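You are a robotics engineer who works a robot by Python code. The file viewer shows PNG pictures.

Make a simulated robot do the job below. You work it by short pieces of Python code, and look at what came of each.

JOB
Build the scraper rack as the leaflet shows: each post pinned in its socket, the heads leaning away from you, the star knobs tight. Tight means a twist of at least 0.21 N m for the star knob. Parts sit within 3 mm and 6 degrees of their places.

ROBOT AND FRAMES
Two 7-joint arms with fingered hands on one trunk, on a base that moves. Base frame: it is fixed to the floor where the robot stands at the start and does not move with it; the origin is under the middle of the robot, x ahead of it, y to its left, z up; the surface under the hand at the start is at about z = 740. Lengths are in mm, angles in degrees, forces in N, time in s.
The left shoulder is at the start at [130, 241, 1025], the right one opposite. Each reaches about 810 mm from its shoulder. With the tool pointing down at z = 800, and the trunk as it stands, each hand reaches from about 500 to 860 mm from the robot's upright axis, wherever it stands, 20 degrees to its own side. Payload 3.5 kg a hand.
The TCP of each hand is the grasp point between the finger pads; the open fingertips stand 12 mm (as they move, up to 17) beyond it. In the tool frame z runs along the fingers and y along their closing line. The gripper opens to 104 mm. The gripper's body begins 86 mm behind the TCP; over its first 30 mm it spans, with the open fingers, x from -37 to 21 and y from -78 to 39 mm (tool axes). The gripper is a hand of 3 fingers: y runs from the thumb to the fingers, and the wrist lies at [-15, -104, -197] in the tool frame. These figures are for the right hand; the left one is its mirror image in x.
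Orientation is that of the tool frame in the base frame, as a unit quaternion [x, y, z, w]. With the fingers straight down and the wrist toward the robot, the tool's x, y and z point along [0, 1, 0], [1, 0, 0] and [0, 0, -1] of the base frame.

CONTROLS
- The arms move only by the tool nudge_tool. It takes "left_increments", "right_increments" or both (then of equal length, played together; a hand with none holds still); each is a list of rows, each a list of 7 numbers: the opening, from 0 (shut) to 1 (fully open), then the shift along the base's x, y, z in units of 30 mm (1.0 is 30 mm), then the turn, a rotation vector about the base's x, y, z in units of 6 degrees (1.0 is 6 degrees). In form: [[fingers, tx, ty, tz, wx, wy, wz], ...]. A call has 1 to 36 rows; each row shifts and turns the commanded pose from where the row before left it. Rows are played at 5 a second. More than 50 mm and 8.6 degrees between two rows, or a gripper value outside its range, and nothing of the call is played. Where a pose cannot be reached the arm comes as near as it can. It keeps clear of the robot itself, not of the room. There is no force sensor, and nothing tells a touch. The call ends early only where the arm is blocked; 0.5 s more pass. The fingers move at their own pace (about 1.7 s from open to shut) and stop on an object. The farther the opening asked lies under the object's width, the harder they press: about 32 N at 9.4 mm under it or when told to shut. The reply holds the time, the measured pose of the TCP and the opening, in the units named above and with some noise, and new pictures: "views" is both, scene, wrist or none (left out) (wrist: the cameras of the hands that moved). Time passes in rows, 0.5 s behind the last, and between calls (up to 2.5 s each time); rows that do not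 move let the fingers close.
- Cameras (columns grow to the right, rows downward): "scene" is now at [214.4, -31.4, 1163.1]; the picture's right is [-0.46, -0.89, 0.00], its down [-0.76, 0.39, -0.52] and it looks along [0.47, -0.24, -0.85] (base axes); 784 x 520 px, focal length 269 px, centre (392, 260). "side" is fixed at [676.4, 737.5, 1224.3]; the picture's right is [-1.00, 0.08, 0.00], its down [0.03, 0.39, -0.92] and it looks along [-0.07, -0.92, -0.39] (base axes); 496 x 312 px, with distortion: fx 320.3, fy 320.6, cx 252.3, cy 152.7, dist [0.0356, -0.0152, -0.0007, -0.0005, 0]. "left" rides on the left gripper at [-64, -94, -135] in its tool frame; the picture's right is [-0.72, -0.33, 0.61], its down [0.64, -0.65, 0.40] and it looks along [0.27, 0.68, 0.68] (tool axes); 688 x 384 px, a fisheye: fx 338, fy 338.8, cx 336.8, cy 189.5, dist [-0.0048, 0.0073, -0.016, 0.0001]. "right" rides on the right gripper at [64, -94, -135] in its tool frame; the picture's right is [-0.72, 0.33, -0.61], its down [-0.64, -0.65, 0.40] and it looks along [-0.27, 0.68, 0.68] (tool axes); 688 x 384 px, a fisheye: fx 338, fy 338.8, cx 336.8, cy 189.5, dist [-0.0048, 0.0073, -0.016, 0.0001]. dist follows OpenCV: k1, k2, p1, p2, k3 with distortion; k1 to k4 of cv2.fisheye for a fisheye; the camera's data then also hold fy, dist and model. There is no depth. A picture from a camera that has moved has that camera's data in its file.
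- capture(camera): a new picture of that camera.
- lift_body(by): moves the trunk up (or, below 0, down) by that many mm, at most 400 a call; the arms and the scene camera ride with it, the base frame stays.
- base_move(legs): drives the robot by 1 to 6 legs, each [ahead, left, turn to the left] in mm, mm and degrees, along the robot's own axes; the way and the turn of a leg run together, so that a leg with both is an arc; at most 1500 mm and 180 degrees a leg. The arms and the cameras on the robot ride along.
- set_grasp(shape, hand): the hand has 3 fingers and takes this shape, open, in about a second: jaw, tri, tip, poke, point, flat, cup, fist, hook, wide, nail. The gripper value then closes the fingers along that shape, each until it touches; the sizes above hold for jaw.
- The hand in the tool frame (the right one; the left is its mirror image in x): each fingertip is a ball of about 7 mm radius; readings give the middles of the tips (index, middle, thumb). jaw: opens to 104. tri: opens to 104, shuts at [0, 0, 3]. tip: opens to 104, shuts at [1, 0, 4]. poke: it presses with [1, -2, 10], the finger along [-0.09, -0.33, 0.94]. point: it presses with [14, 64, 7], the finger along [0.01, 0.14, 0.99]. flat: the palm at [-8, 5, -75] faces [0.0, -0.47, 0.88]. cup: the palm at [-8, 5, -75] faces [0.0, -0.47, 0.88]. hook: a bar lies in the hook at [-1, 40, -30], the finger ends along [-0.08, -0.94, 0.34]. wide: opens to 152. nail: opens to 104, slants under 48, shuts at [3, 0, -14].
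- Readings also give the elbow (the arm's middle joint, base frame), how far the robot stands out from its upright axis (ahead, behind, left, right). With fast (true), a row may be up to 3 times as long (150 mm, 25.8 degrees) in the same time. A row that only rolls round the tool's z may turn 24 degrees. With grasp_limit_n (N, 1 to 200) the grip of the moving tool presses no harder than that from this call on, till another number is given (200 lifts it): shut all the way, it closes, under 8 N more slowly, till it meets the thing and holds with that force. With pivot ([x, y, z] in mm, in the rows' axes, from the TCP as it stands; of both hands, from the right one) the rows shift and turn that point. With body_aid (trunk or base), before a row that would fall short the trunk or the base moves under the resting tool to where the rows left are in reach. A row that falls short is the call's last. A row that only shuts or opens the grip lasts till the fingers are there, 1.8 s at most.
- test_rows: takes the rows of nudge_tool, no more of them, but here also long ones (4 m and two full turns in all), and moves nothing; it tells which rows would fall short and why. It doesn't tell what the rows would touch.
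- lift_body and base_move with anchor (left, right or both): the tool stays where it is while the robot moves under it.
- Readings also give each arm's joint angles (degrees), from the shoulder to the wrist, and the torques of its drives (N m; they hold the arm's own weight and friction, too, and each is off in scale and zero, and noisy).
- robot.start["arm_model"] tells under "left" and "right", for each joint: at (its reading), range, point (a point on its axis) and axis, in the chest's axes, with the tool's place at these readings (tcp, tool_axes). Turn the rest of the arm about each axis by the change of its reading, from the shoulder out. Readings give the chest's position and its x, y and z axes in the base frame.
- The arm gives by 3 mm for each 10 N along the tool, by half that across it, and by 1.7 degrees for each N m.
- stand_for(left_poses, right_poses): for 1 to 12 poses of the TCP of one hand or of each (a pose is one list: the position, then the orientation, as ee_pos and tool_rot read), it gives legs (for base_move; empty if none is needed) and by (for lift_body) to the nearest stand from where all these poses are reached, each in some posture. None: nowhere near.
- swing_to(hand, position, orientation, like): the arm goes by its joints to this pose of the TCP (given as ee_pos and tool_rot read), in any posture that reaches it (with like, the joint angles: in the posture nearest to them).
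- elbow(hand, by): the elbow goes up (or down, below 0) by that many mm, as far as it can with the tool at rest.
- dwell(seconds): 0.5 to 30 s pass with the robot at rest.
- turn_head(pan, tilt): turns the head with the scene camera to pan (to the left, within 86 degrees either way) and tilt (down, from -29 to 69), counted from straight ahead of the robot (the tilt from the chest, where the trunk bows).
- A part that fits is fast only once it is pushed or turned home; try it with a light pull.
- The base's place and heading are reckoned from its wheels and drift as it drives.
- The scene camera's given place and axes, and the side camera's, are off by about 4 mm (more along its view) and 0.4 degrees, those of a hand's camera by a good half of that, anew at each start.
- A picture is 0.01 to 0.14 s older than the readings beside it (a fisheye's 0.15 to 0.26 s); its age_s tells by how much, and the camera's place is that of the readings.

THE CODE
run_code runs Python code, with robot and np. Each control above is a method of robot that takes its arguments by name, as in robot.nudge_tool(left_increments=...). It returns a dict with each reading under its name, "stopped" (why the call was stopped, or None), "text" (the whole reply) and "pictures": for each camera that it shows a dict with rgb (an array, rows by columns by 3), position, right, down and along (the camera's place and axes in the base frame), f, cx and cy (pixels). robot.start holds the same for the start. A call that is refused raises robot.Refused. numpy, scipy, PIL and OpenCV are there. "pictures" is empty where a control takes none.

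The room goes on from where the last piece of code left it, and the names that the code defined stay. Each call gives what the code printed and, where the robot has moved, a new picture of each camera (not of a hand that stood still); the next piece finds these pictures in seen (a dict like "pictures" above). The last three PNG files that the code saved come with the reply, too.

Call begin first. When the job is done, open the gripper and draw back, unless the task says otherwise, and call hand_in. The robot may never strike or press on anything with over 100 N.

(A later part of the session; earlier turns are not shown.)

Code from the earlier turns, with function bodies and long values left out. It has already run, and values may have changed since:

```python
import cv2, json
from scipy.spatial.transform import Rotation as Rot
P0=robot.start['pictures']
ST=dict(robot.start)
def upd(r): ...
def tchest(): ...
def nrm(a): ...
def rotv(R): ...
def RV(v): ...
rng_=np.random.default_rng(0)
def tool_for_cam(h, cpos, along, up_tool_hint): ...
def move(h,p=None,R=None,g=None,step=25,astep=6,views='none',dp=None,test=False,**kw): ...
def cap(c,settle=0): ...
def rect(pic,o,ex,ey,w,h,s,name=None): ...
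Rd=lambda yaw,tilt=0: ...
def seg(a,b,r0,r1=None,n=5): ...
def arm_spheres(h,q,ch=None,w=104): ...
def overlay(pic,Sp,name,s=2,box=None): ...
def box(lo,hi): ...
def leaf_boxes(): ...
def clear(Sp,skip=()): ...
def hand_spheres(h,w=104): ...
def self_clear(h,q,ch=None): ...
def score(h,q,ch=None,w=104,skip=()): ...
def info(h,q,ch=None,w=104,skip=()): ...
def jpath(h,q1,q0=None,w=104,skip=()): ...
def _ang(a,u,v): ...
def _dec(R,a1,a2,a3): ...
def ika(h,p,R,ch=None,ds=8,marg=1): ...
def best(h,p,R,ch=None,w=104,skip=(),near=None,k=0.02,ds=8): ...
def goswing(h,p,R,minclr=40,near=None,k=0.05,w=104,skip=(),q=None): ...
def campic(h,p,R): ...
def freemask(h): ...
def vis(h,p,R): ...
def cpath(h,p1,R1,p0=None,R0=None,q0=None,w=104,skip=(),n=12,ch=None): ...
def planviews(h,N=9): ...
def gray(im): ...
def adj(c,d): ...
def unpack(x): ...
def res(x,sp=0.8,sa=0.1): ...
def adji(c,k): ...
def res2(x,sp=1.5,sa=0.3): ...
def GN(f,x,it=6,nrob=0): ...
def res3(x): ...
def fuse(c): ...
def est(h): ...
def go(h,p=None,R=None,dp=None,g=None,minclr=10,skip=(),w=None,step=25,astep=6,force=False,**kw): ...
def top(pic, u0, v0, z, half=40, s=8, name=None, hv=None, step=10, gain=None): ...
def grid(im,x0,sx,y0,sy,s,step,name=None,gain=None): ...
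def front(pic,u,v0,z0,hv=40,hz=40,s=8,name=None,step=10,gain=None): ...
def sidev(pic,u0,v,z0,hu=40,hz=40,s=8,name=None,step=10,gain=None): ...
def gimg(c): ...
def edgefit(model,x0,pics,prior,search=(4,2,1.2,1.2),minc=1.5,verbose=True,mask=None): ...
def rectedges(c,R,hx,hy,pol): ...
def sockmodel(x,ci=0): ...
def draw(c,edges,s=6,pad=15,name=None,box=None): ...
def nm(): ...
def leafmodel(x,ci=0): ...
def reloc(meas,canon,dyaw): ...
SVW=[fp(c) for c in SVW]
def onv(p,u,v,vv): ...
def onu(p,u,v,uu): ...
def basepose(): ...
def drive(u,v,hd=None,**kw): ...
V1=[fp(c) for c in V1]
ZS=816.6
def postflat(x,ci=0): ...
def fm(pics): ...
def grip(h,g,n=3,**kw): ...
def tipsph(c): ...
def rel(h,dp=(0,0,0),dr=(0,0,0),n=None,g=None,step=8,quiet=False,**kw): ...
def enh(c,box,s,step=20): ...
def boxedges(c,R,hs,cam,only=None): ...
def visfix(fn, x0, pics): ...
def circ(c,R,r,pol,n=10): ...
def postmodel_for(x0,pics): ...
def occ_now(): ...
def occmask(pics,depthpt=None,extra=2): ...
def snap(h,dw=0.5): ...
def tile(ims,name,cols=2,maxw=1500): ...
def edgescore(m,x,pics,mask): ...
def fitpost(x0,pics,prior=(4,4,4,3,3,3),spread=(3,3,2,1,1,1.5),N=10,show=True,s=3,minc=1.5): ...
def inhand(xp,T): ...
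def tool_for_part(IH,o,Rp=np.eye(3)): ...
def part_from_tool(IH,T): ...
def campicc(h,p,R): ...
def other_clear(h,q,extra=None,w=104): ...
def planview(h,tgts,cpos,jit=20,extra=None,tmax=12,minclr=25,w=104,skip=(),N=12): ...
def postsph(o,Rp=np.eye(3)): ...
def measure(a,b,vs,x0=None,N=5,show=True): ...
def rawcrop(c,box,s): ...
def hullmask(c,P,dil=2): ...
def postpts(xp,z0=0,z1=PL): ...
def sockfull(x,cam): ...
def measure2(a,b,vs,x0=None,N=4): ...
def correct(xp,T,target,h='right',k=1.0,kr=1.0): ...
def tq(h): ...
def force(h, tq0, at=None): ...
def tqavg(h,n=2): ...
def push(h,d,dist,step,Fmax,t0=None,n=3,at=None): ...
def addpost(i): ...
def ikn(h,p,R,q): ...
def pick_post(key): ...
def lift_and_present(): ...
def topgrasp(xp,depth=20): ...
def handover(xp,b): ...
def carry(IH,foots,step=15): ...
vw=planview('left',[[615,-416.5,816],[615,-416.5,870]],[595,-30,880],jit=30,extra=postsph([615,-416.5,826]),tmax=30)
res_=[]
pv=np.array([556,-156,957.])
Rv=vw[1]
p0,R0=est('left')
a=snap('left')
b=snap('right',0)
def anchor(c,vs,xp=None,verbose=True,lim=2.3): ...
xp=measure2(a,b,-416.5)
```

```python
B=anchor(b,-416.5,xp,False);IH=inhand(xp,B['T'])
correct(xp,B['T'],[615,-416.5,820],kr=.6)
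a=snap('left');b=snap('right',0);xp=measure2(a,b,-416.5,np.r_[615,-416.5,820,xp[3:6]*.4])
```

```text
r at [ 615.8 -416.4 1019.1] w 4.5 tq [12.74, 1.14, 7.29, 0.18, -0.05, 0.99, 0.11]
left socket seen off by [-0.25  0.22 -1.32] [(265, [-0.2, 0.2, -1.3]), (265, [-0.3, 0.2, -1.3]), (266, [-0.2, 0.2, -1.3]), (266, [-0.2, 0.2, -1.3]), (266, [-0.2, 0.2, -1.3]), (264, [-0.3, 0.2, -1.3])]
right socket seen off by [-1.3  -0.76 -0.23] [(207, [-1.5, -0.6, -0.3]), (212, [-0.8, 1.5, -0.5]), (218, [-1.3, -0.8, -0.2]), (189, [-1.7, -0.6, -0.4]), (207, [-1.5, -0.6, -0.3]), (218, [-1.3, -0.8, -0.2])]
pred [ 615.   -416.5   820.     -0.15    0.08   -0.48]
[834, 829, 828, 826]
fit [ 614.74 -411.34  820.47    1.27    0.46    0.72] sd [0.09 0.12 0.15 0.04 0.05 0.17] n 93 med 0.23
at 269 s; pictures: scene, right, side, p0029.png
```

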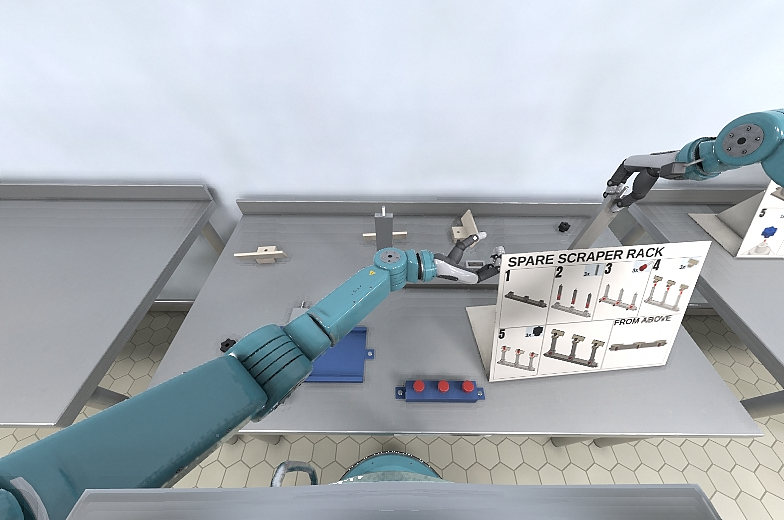

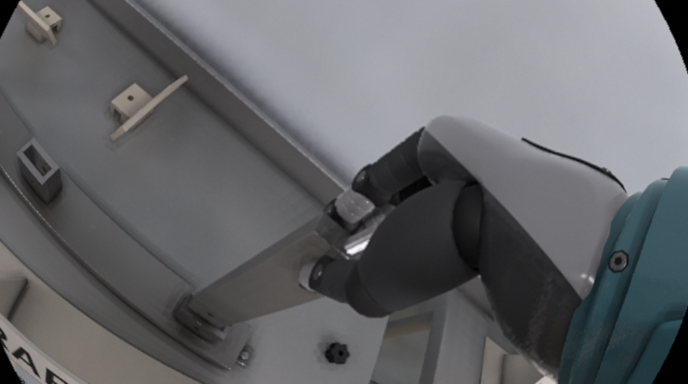

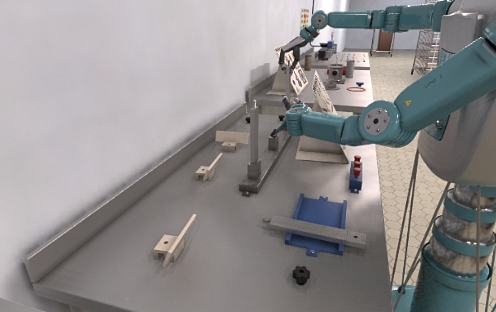

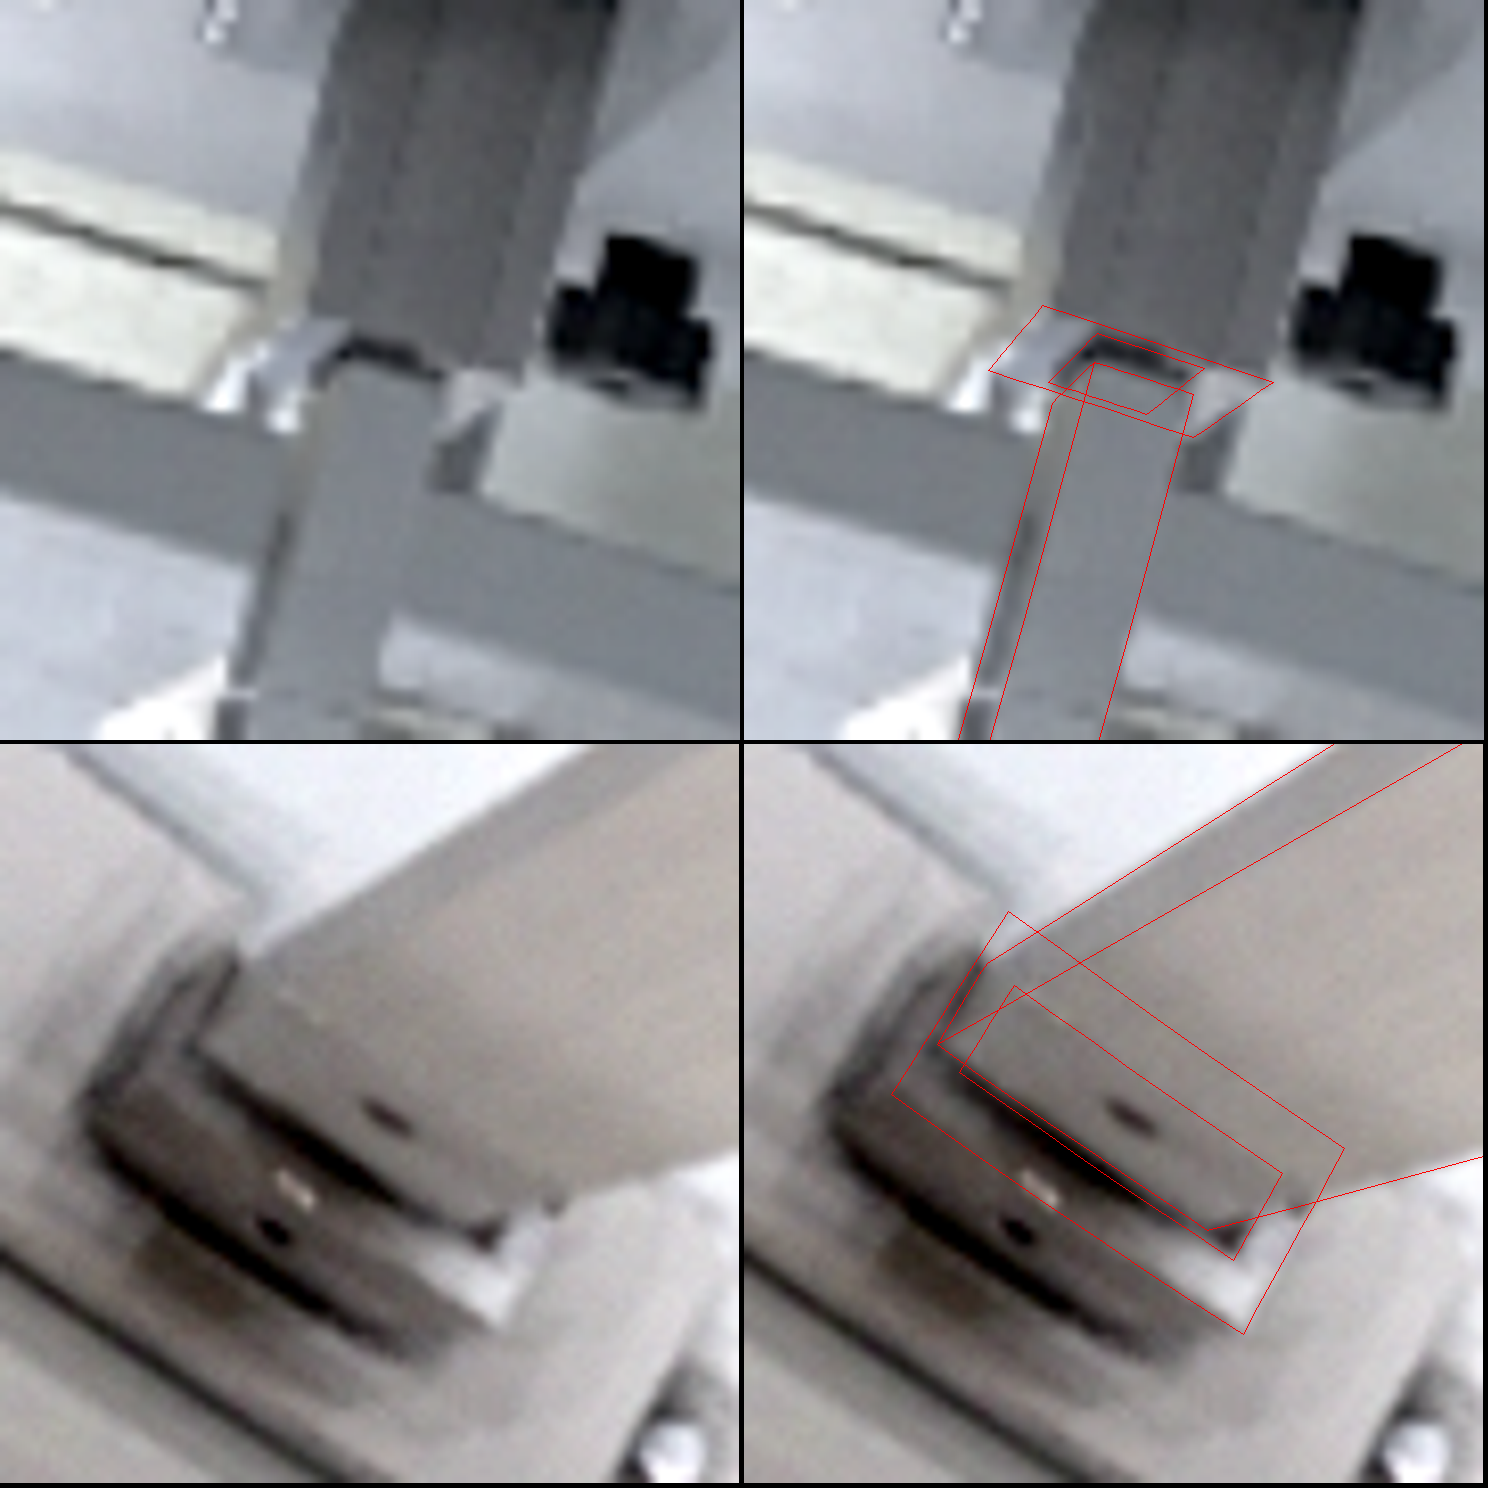

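```python
print(b['tips'])
upd(robot.dwell(seconds=2));b2=snap('right');print(b2['w'],b2['tips'])
def imdiff(c1,c2,box):
    g1=gimg(c1)[box[1]:box[3],box[0]:box[2]];g2=gimg(c2)[box[1]:box[3],box[0]:box[2]]
    return cv2.phaseCorrelate(g1.copy(),g2.copy(),cv2.createHanningWindow(g1.shape[::-1],cv2.CV_32F))[0]
print(imdiff(b,b2,(175,270,255,340)))
B=anchor(b2,-416.5,xp,False);A=anchor(a,-416.5,xp,False);xp=fitpost(xp,[A,B],spread=(1,1,.5,.3,.3,.5),N=2,show=False)
correct(xp,B['T'],[615,-416.5,820],kr=.8)
a=snap('left');b=snap('right',0);print(b['w']);xp=measure2(a,b,-416.5,np.r_[615,-416.5,820,xp[3:6]*.2])
```

```text
[[  6.4  10.2   2.9]
 [-11.6  11.1   4.8]
 [ -0.5 -11.7   2.8]]
4.6 [[  7.1   9.5   3.5]
 [-12.   10.9   3.7]
 [ -0.5 -11.7   2.8]]
(0.2272044805386031, -0.41486198414173003)
[790, 758]
fit [ 616.12 -412.12  820.24    1.14    0.31    4.  ] sd [0.1  0.13 0.15 0.05 0.07 0.26] n 71 med 0.17
r at [ 612.4 -418.8 1019.7] w 4.6 tq [12.25, 1.53, 7.06, 0.07, -0.08, 1.04, 0.11]
4.6
left socket seen off by [-0.15  0.23 -1.32] [(278, [-0.2, 0.2, -1.3]), (278, [-0.2, 0.2, -1.3]), (278, [-0.1, 0.2, -1.3]), (277, [-0.2, 0.2, -1.4]), (277, [-0.2, 0.2, -1.3]), (277, [-0.2, 0.2, -1.3])]
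right socket seen off by [-0.75 -1.85  0.13] [(202, [-0.6, -1.9, 0.2]), (202, [-0.6, -1.9, 0.2]), (202, [-0.6, -1.9, 0.2]), (178, [-0.4, 0.9, -0.3]), (202, [-0.6, -1.9, 0.2]), (206, [-0.8, -1.9, 0.1])]
pred [ 615.   -416.5   820.      0.23    0.06    0.8 ]
[842, 841, 816, 777]
fit [ 614.9  -416.17  820.08    0.55   -0.61    0.51] sd [0.09 0.11 0.14 0.04 0.05 0.16] n 94 med 0.23
at 272 s; pictures: scene, right, side, p0030.png
```

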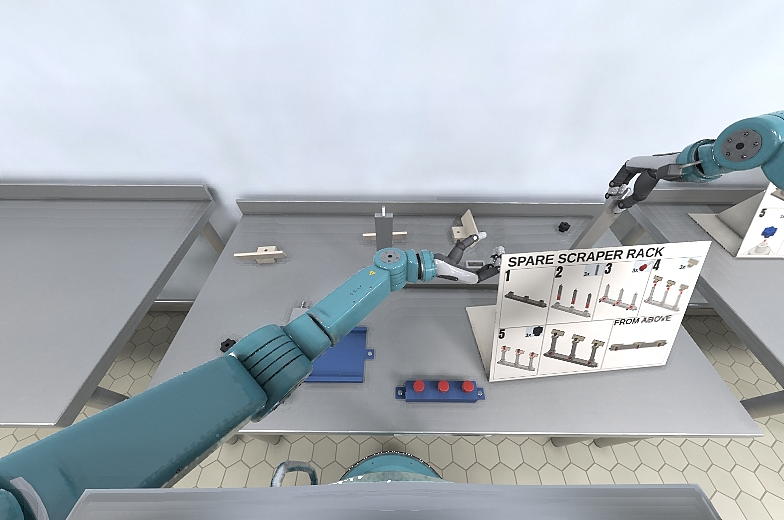

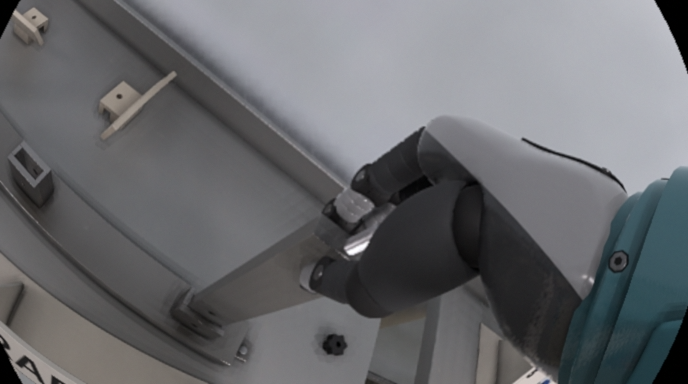

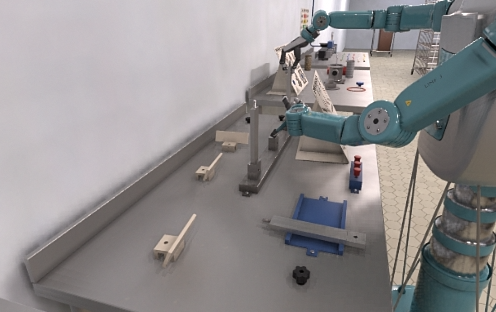

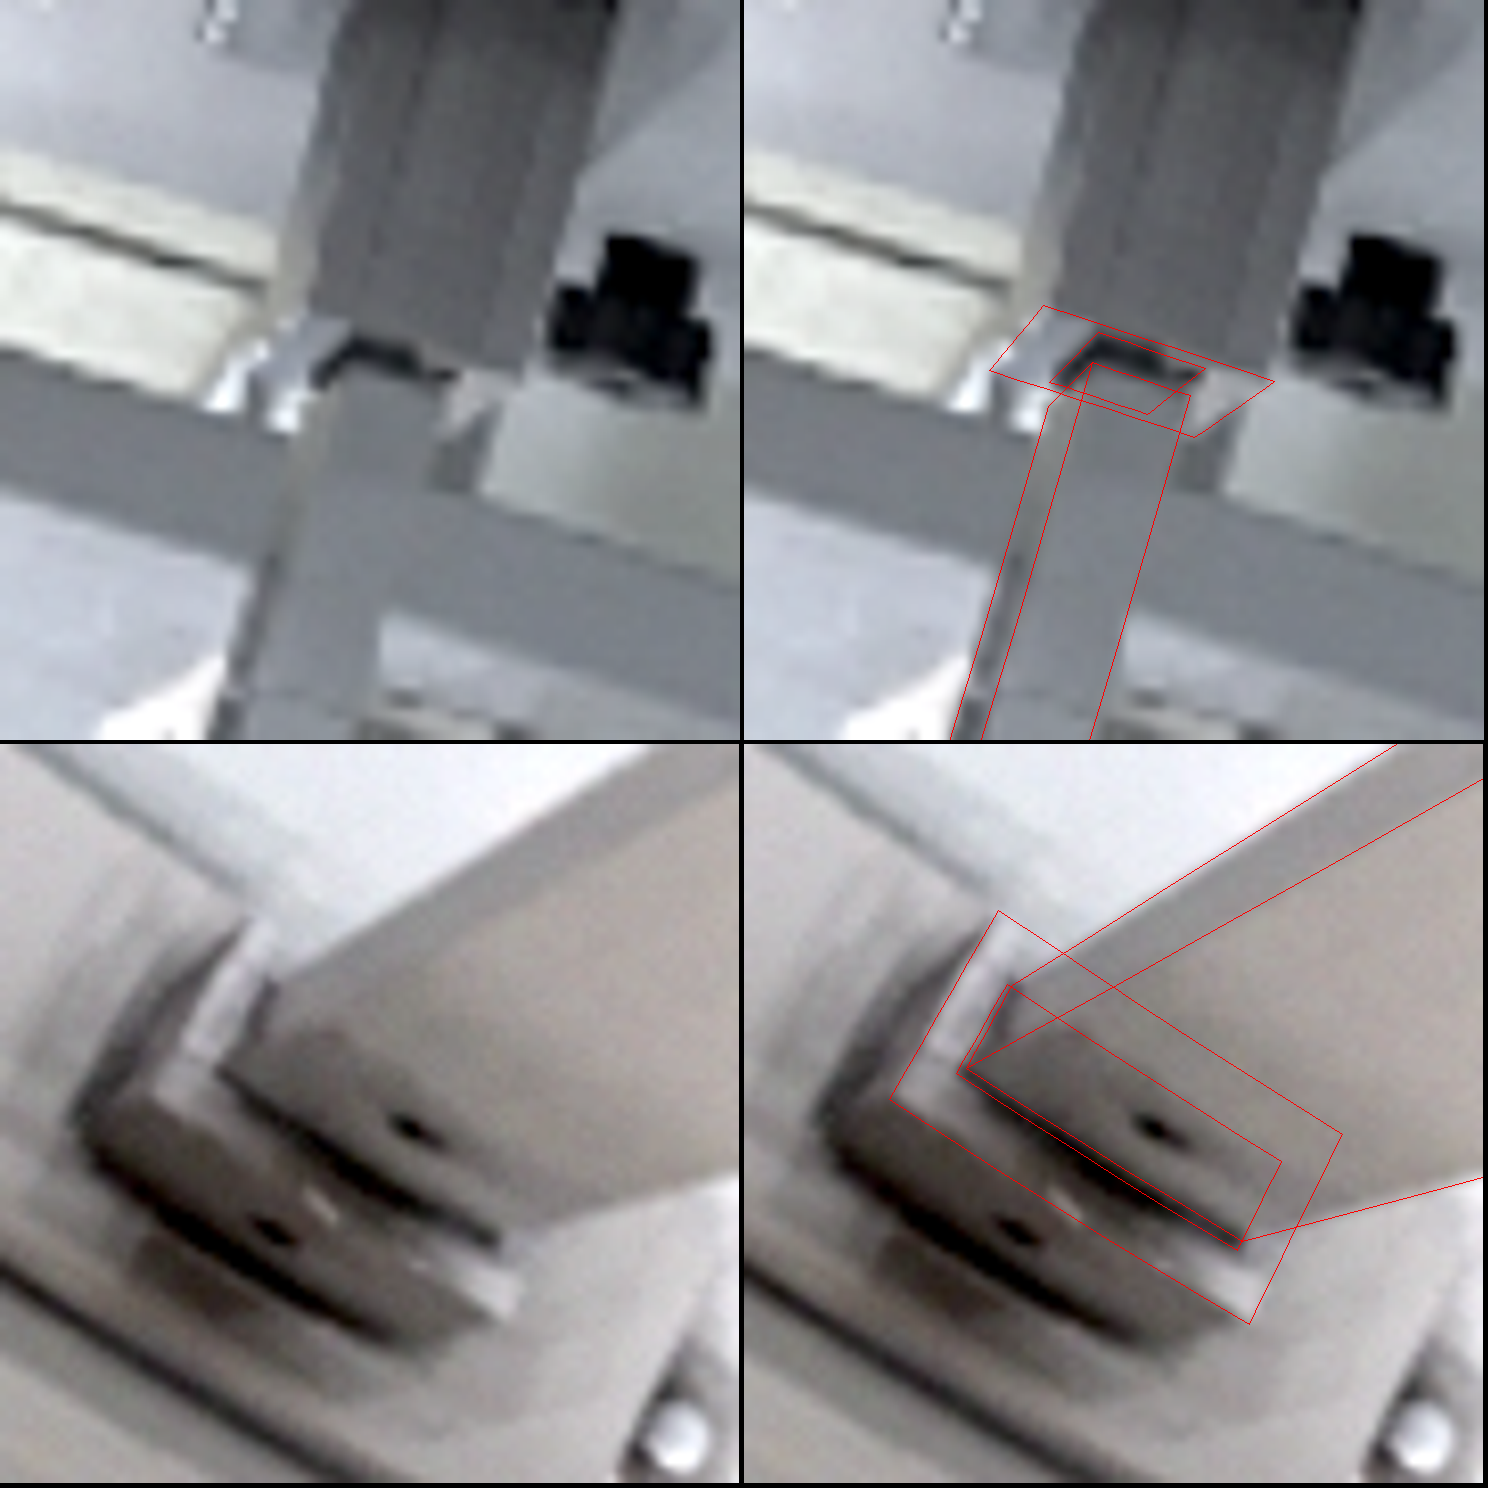

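```python
rel('right',[0.1,-0.3,-1]);t0_=tqavg('right',1)
s,F=push('right',[0,0,-1],8,2,3.5,t0_)
a=snap('left');b=snap('right',0);print(b['w']);xp=measure2(a,b,-416.5,np.r_[615,-416.5,811,xp[3:6]])
```

```text
r at [ 612.8 -419.5 1017.7] w 4.6 tq [12.16, 0.75, 7.0, -0.07, -0.11, 1.05, 0.09]
2.0 [ 612.7 -418.8 1016.9] F [ 1.2 -0.1 -1.3] w 5.3
4.0 [ 612.6 -419.5 1014.3] F [ 0.6  0.1 -1. ] w 5.3
6.0 [ 613.4 -419.1 1012.6] F [ 0.2  0.1 -0.2] w 5.3
8.0 [ 612.1 -418.8 1009.7] F [ 1.   0.  -1.5] w 4.7
4.7
left socket seen off by [-0.17  0.23 -1.35] [(251, [-0.2, 0.2, -1.4]), (250, [-0.2, 0.2, -1.4]), (249, [-0.2, 0.2, -1.3]), (250, [-0.2, 0.2, -1.3]), (251, [-0.2, 0.2, -1.4]), (251, [-0.2, 0.2, -1.3])]
right socket seen off by [-1.04 -0.73 -0.17] [(169, [-1.0, -0.7, -0.2]), (169, [-1.1, -0.8, -0.2]), (169, [-1.1, -0.7, -0.2]), (169, [-1.0, -0.7, -0.2]), (169, [-1.1, -0.7, -0.2])]
pred [ 615.   -416.5   811.      0.55   -0.61    0.51]
[815, 805, 792, 663]
fit [ 615.11 -417.04  817.01    0.61   -0.87   -0.9 ] sd [0.11 0.13 0.21 0.06 0.07 0.16] n 84 med 0.21
at 278 s; pictures: scene, right, side, p0031.png
```

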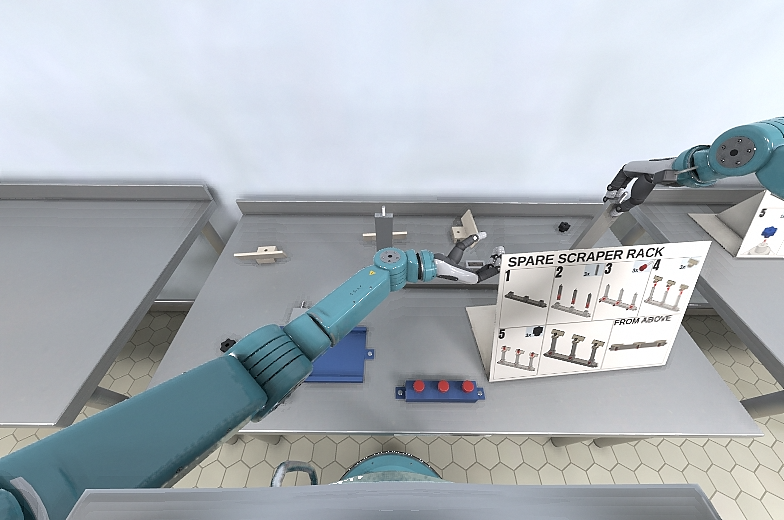

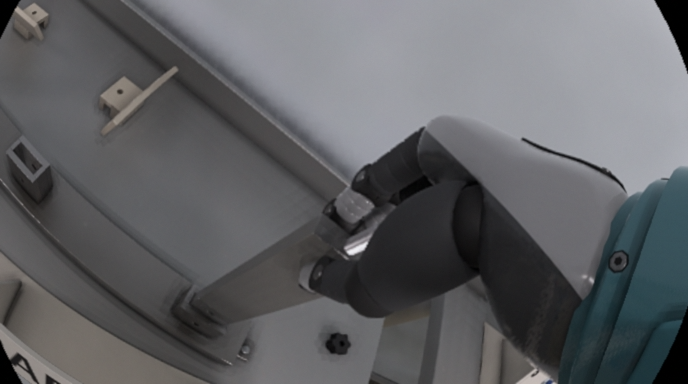

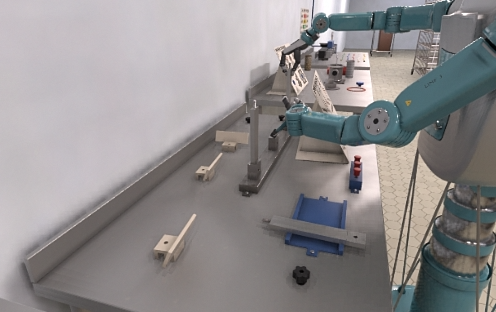

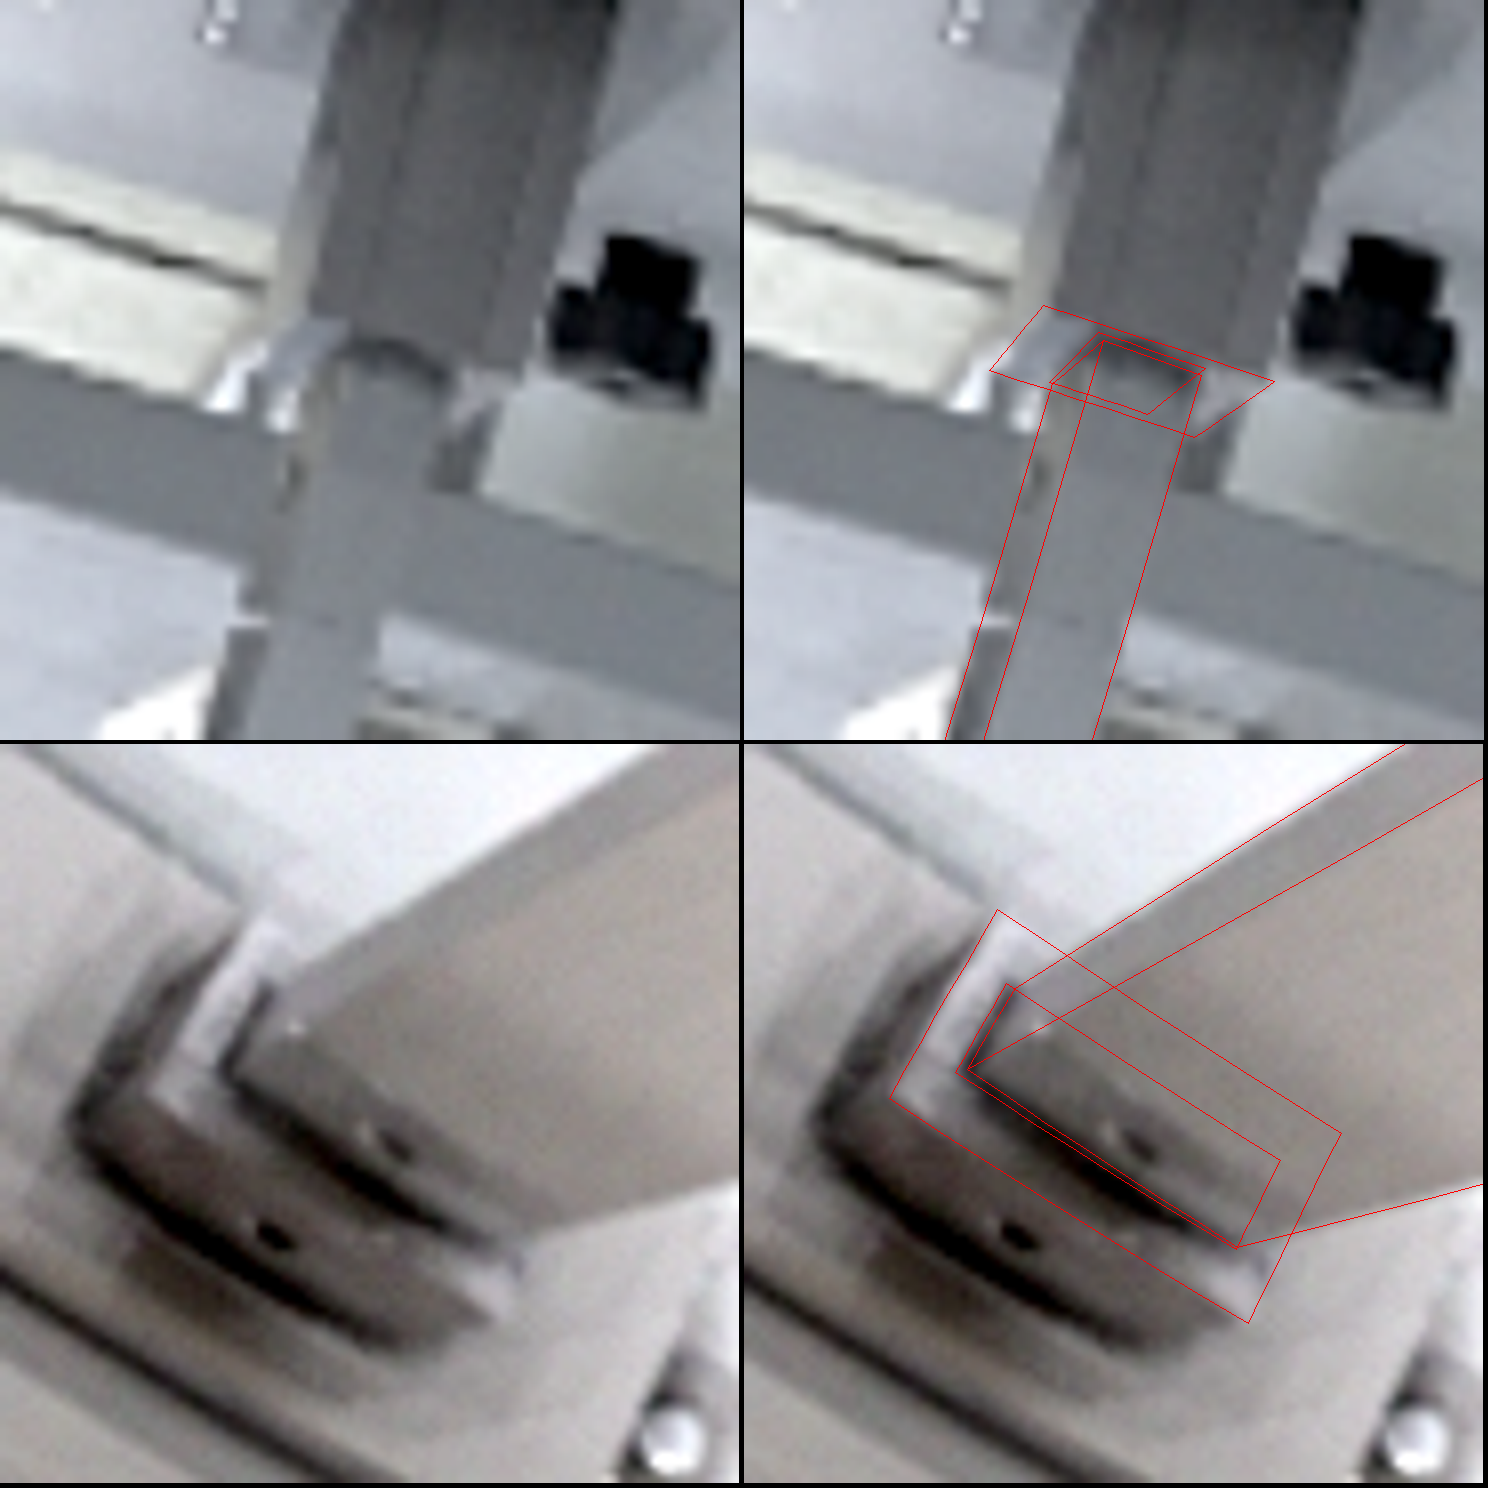

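```python
p,R=est('right');rel('right',[0,0,-3],[-0.5,0.65,0],pivot=np.array([615,-416.5,812])-p,n=3)
print(cpath('right',p+[2,2,-48],R,w=12))
s,F=push('right',[0,0,-1],35,5,5,t0_)
if np.linalg.norm(F)<5:push('right',[0,0,-1],18,2,9,t0_)
```

```text
r at [ 616.5 -415.6 1006.5] w 4.7 tq [12.62, 1.67, 7.29, 0.07, -0.11, 0.98, 0.07]
{'q': array([ 83.11,  65.77, -84.64,  74.4 ,  77.24, -44.26,  16.53]), 'clr': (56.1, 'leaf', 17), 'm': 62, 'err': np.float64(0.0), 'self': 251}
5.0 [ 615.3 -416.7 1002.2] F [ 0.5 -0.2 -0.7] w 4.7
10.0 [ 615.8 -417.8  996.4] F [ 1.1 -0.3 -1.4] w 4.5
15.0 [ 615.8 -417.7  992.2] F [-0.2 -0.3  0.3] w 4.5
20.0 [ 615.6 -417.9  987. ] F [ 0.6 -0.3 -0.4] w 4.7
25.0 [ 616.3 -417.5  981.3] F [ 0.5 -0.4 -0.3] w 4.7
30.0 [ 615.3 -417.9  975.5] F [ 0.4 -0.7 -0.2] w 5.0
35.0 [ 614.9 -418.2  970.9] F [ 0.4 -0.6 -0.1] w 4.9
2.0 [ 615.1 -417.   969.9] F [-0.7 -0.4  0.7] w 4.9
4.0 [ 615.9 -417.4  967.1] F [ 0.8 -0.6 -0.7] w 4.9
6.0 [ 615.8 -417.9  966.7] F [ 0.5 -0.4 -1.8] w 4.9
8.0 [ 616.  -417.5  966.6] F [ 0.4 -0.1 -5.6] w 5.4
10.0 [ 615.8 -417.   966. ] F [-0.   0.2 -8.3] w 5.5
12.0 [ 616.5 -416.9  966.5] F [ -0.2   0.8 -10.7] w 5.4
at 290 s; pictures: scene, right, side
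```

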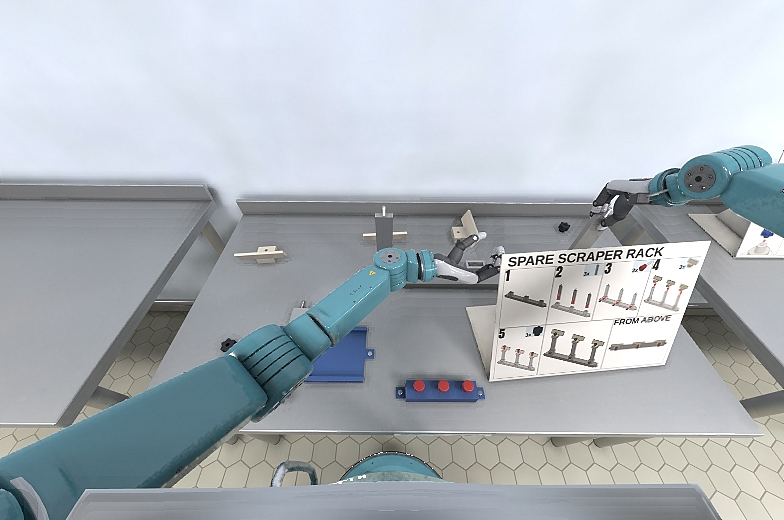

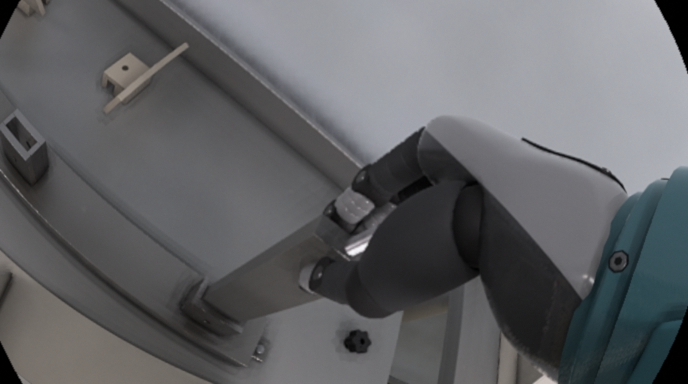

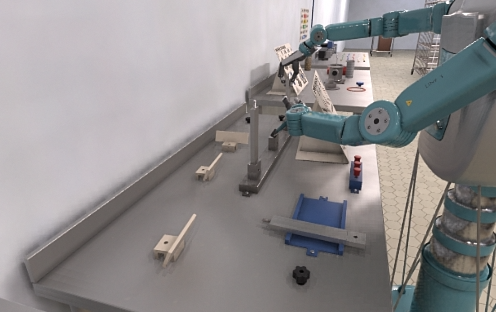

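```python
rel('right',[0,0,5],n=2);grip('right',40/104,n=3);rel('right',[0,0,75],step=12);addpost(3)
go('right',[600,-416,1110],Rd(0))
a3=snap('left');b=snap('right',0)
xq=fitpost([615,-416.5,767,0,0,0],[a3,b],spread=(1,1,1,.3,.3,.5),N=2,show=False)
HD=np.array([16,32,26,26, 23,15,7,-10,40,65.])  # front,back,halfL,height, bladeX,lean,thick,s0,s1,halfblade
def headparts(x,hd=None):
    hd=HD if hd is None else hd
    o=np.array(x[:3]);R=RV(x[3:6]);f,bk,hl,H,bx,ln,t,s0,s1,hb=hd
    Rb=R@RV([0,ln,0])
    return [(o+R@[(bk-f)/2,0,-H/2],R,np.array([(bk+f)/2,hl,H/2])),(o+R@[bx,0,0]+Rb@[t/2,0,(s0+s1)/2],Rb,np.array([t/2,hb,(s1-s0)/2]))]
def rayhit(o,P,bx,eps=.6):
    c,R,hs=bx;a=(o-c)@R;d=(P-o)@R;hs=hs-eps
    with np.errstate(divide='ignore',invalid='ignore'):
        t1=(-hs-a)/d;t2=(hs-a)/d
    tn=np.minimum(t1,t2).max();tf=np.maximum(t1,t2).min();return tn<tf and tn<1 and tf>0
def headmodel_for(x0,pics,free=False):
    def edges(x,cam,camref):
        hd=x[6:16] if free else None;Ps=headparts(x,hd);E=[]
        for k,(c,R,hs) in enumerate(Ps):
            for e in boxedges(c,R,hs,c+R@camref[k]):
                n=4 if np.linalg.norm(e[1]-e[0])>40 else 2 if np.linalg.norm(e[1]-e[0])>15 else 1
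                E.append((e,))
        return Ps,E
    hd0=x0[6:16] if free else None;P0_=headparts(x0,hd0);refs=[[(c['position']-b[0])@b[1] for b in P0_] for c in pics];keep=[]
    for ci,c in enumerate(pics):
        _,E=edges(x0,None,refs[ci]);kk=[]
        for ei,(e,) in enumerate(E):
            L_=np.linalg.norm(e[1]-e[0]);n=max(1,int(L_/13))
            for j in range(n):
                if not any(rayhit(c['position'],e[0]+(e[1]-e[0])*(j+t)/n,b) for b in P0_ for t in(.1,.9)):kk.append((ei,j/n,(j+1)/n))
        hole=not rayhit(c['position'],np.array(x0[:3])+RV(x0[3:6])@[4,0,0.5],P0_[1]) and (c['position']-x0[:3])@RV(x0[3:6])[:,2]>25
        keep.append((kk,hole))
    def m(x,ci):
        _,E=edges(x,None,refs[ci]);out=[(E[ei][0][0]+(E[ei][0][1]-E[ei][0][0])*t0,E[ei][0][0]+(E[ei][0][1]-E[ei][0][0])*t1,0,E[ei][0][3]) for ei,t0,t1 in keep[ci][0]]
        if keep[ci][1]:out+=circ(np.array(x[:3]),RV(x[3:6])@RV([0,-90,0]),4.5,-1,8)
        return out
    return m
hp=[SVW[2],SVW[0],SVW[1],V1[1],V1[7],V1[9],V1[6]]
x0=np.r_[792.75,-159.7,766,0,0,-87,HD];m=headmodel_for(x0,hp,True)
tile([draw(c,m(x0,i),s=5) for i,c in enumerate(hp[:6])],nm(),cols=3)
```

```text
r at [ 615.4 -417.   965.7] w 5.4 tq [10.24, 2.17, 5.06, 0.27, -0.07, 0.57, 0.1]
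r width 39.1 tips [[6.2, 26.7, 4.7], [-11.1, 27.3, 4.1], [-0.5, -28.5, 3.3]] None
r at [ 615.6 -417.8 1038.5] w 39.1 tq [11.36, 1.26, 5.62, 0.2, -0.08, 0.61, 0.08]
r at [ 599.8 -415.4 1111.2] err [-0.2  0.6  1.2] [ 0.1  0.1 -0.3] w 39.1 q [102, 67, -82, 76, 82, -67, 11] clr (29.9, 'stud3', 0)
[870, 868]
fit [ 616.1  -418.32  765.94   -0.08   -0.68   -0.28] sd [0.14 0.18 0.15 0.06 0.05 0.19] n 95 med 0.2
at 296 s; pictures: scene, right, side, p0032.png
```

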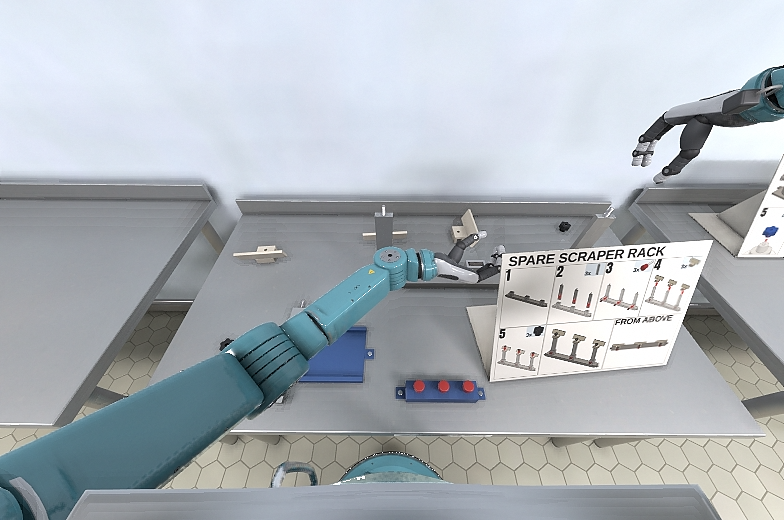

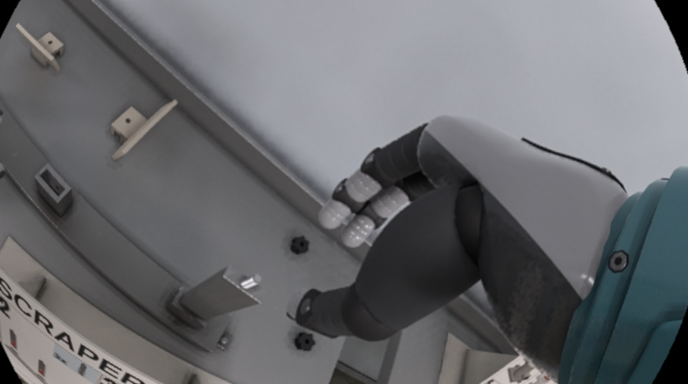

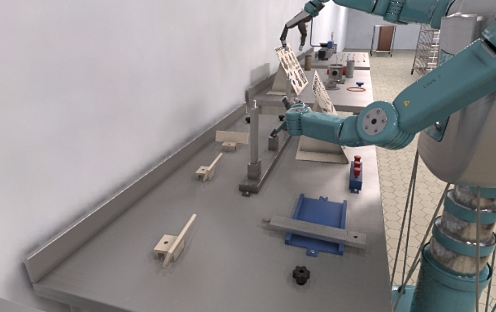

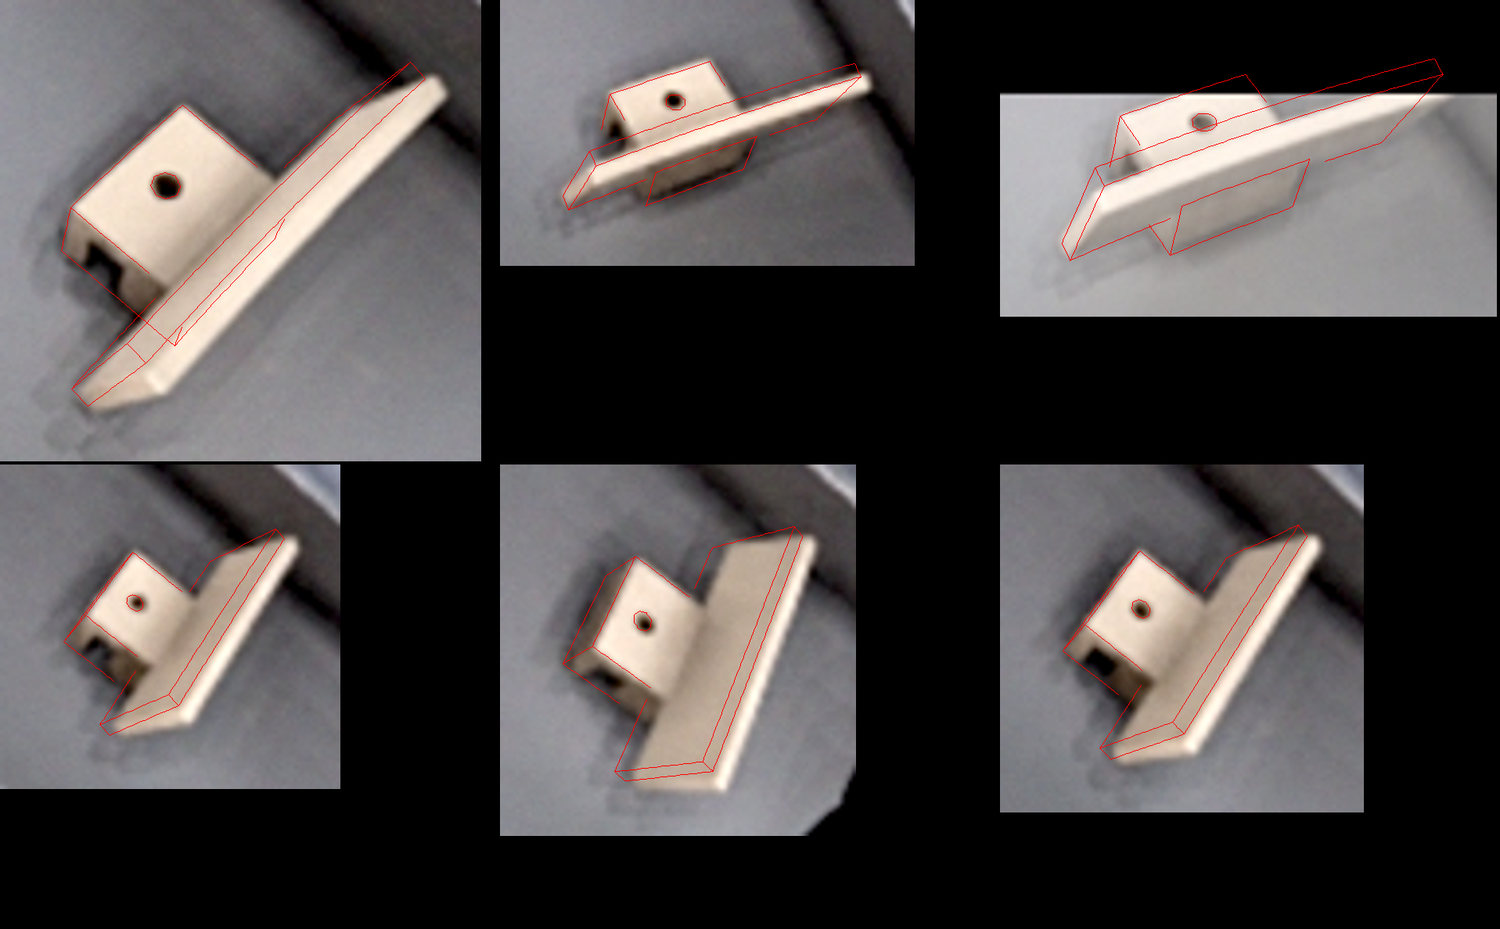

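```python
x0=np.r_[792.75,-159.7,766,0,0,-87, 16,32,26,26, 24.5,25,7,-6,45,65.];hp6=hp[:6]
for it in range(2):
    m=headmodel_for(x0,hp6,True)
    x0=edgefit(m,x0,hp6,[2,2,2,.01,.01,3, 2,3,2,2, 3,6,2,5,5,3],search=(3,2,1.5) if it==0 else (1.5,1.2),minc=2)
tile([draw(c,m(x0,i),s=5) for i,c in enumerate(hp6)],nm(),cols=3)
```

```text
fit [ 791.8  -160.46  767.54    0.     -0.    -86.95   16.     28.     26.1    25.88   24.1    24.36    7.7    -1.27   41.01   67.08] sd [0.09 0.12 0.15 0.01 0.01 0.04 0.14 0.22 0.08 0.3  0.15 0.12 0.06 0.26 0.17 0.1 ] n 550 med 0.23
fit [ 791.83 -160.42  767.35    0.     -0.    -86.96   16.03   29.66   26.17   23.45   24.15   24.29    7.69   -1.19   41.1    67.2 ] sd [0.09 0.13 0.14 0.01 0.01 0.04 0.14 0.29 0.08 0.3  0.15 0.12 0.06 0.24 0.17 0.1 ] n 543 med 0.21
at 296 s; pictures: p0033.png
```

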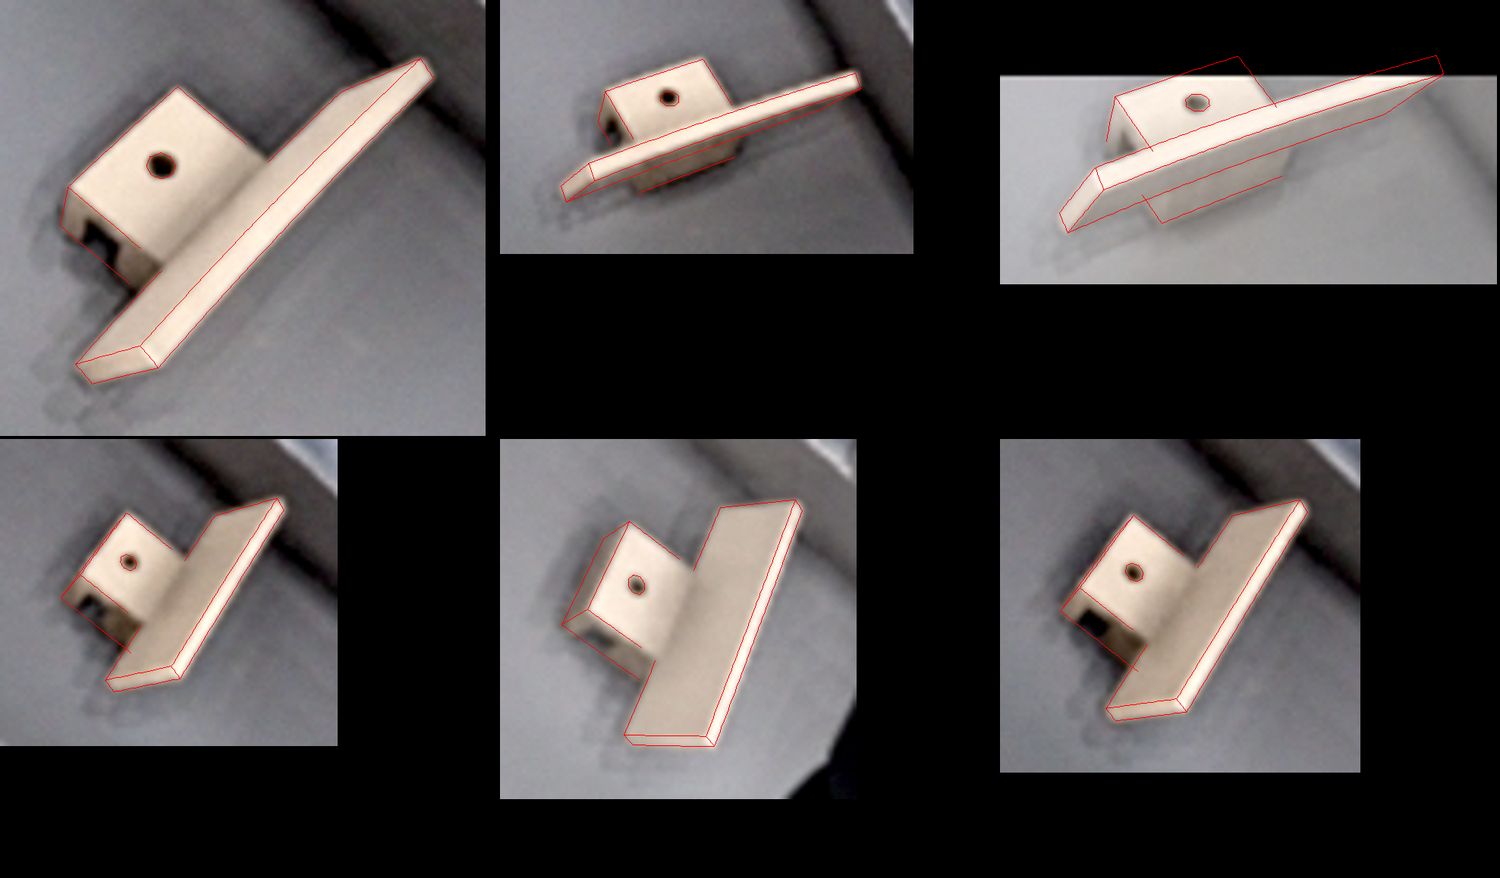

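```python
HD=np.array([16,31,26.1,26,24.15,24.3,7.7,-1.2,41.1,67.2]);HP={3:x0[:6].copy()}
def fithead(x0,pics,prior=(3,3,1,.01,.01,4),spread=(3,3,0,0,0,3),N=6,show=True,s=5,minc=2):
    x0=np.array(x0,float);mask=occmask(pics);bs=[];m=headmodel_for(x0,pics)
    for k in range(N):
        xs=x0+(0 if k==0 else rng_.normal(size=6)*spread)
        try:x=edgefit(m,xs,pics,prior,search=(4,2.5,1.5),minc=minc,mask=mask,verbose=False)
        except Exception as e:continue
        bs.append((edgescore(m,x,pics,mask),x))
    bs.sort(key=lambda t:-t[0]);print([int(t[0]) for t in bs]);m=headmodel_for(bs[0][1],pics)
    x=edgefit(m,bs[0][1],pics,prior,search=(1.5,1.2),minc=minc,mask=mask)
    if show:tile([draw(c,m(x,i),s=s) for i,c in enumerate(pics)],nm(),cols=2 if len(pics)<5 else 3)
    return x
HP[2]=fithead([790,78,767.3,0,0,180],[V1[i] for i in(8,7,4)],show=True)
HP[1]=fithead([703,444,767.3,0,0,190],[V1[i] for i in(0,6,7)],spread=(5,5,0,0,0,4),N=10)
R0_=Rot.from_euler('z',-22.4,degrees=True).as_matrix()
def sidepic():
    p=dict(robot.capture(camera='side')['pictures']['side']);p['position']=p['position']@R0_+[-3,-4,0]
    for k in('right','down','along'):p[k]=p[k]@R0_
    return p
S0=dict(P0['side']);S0['position']=S0['position']@R0_+[-3,-4,0]
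for k in('right','down','along'):S0[k]=S0[k]@R0_
c0=np.array(robot.start['chest position'])@R0_+[-3,-4,0];C0=R0_.T@np.array(robot.start['chest axes']).T
TRB=(np.array([0,0,-140.]),np.array([125,160,190.]))
sp=sidepic();c,C=tchest()
tile([draw(S0,boxedges(c0+C0@TRB[0],C0,TRB[1],S0['position']),s=3,box=(300,0,496,312)),draw(sp,boxedges(c+C@TRB[0],C,TRB[1],sp['position']),s=3,box=(300,0,496,312))],nm())
```

```text
[2144, 2142, 2141, 2141, 2140, 1970]
fit [789.34  81.24 767.29  -0.01  -0.   184.56] sd [0.18 0.06 0.23 0.01 0.01 0.04] n 361 med 0.16
[1204, 1204, 1204, 1204, 1204, 1202, 1198, 837, 731, 697]
fit [706.78 442.68 766.66  -0.    -0.   185.43] sd [0.17 0.11 0.21 0.01 0.01 0.1 ] n 183 med 0.13
at 296 s; pictures: p0034.png, p0035.png, p0036.png
```

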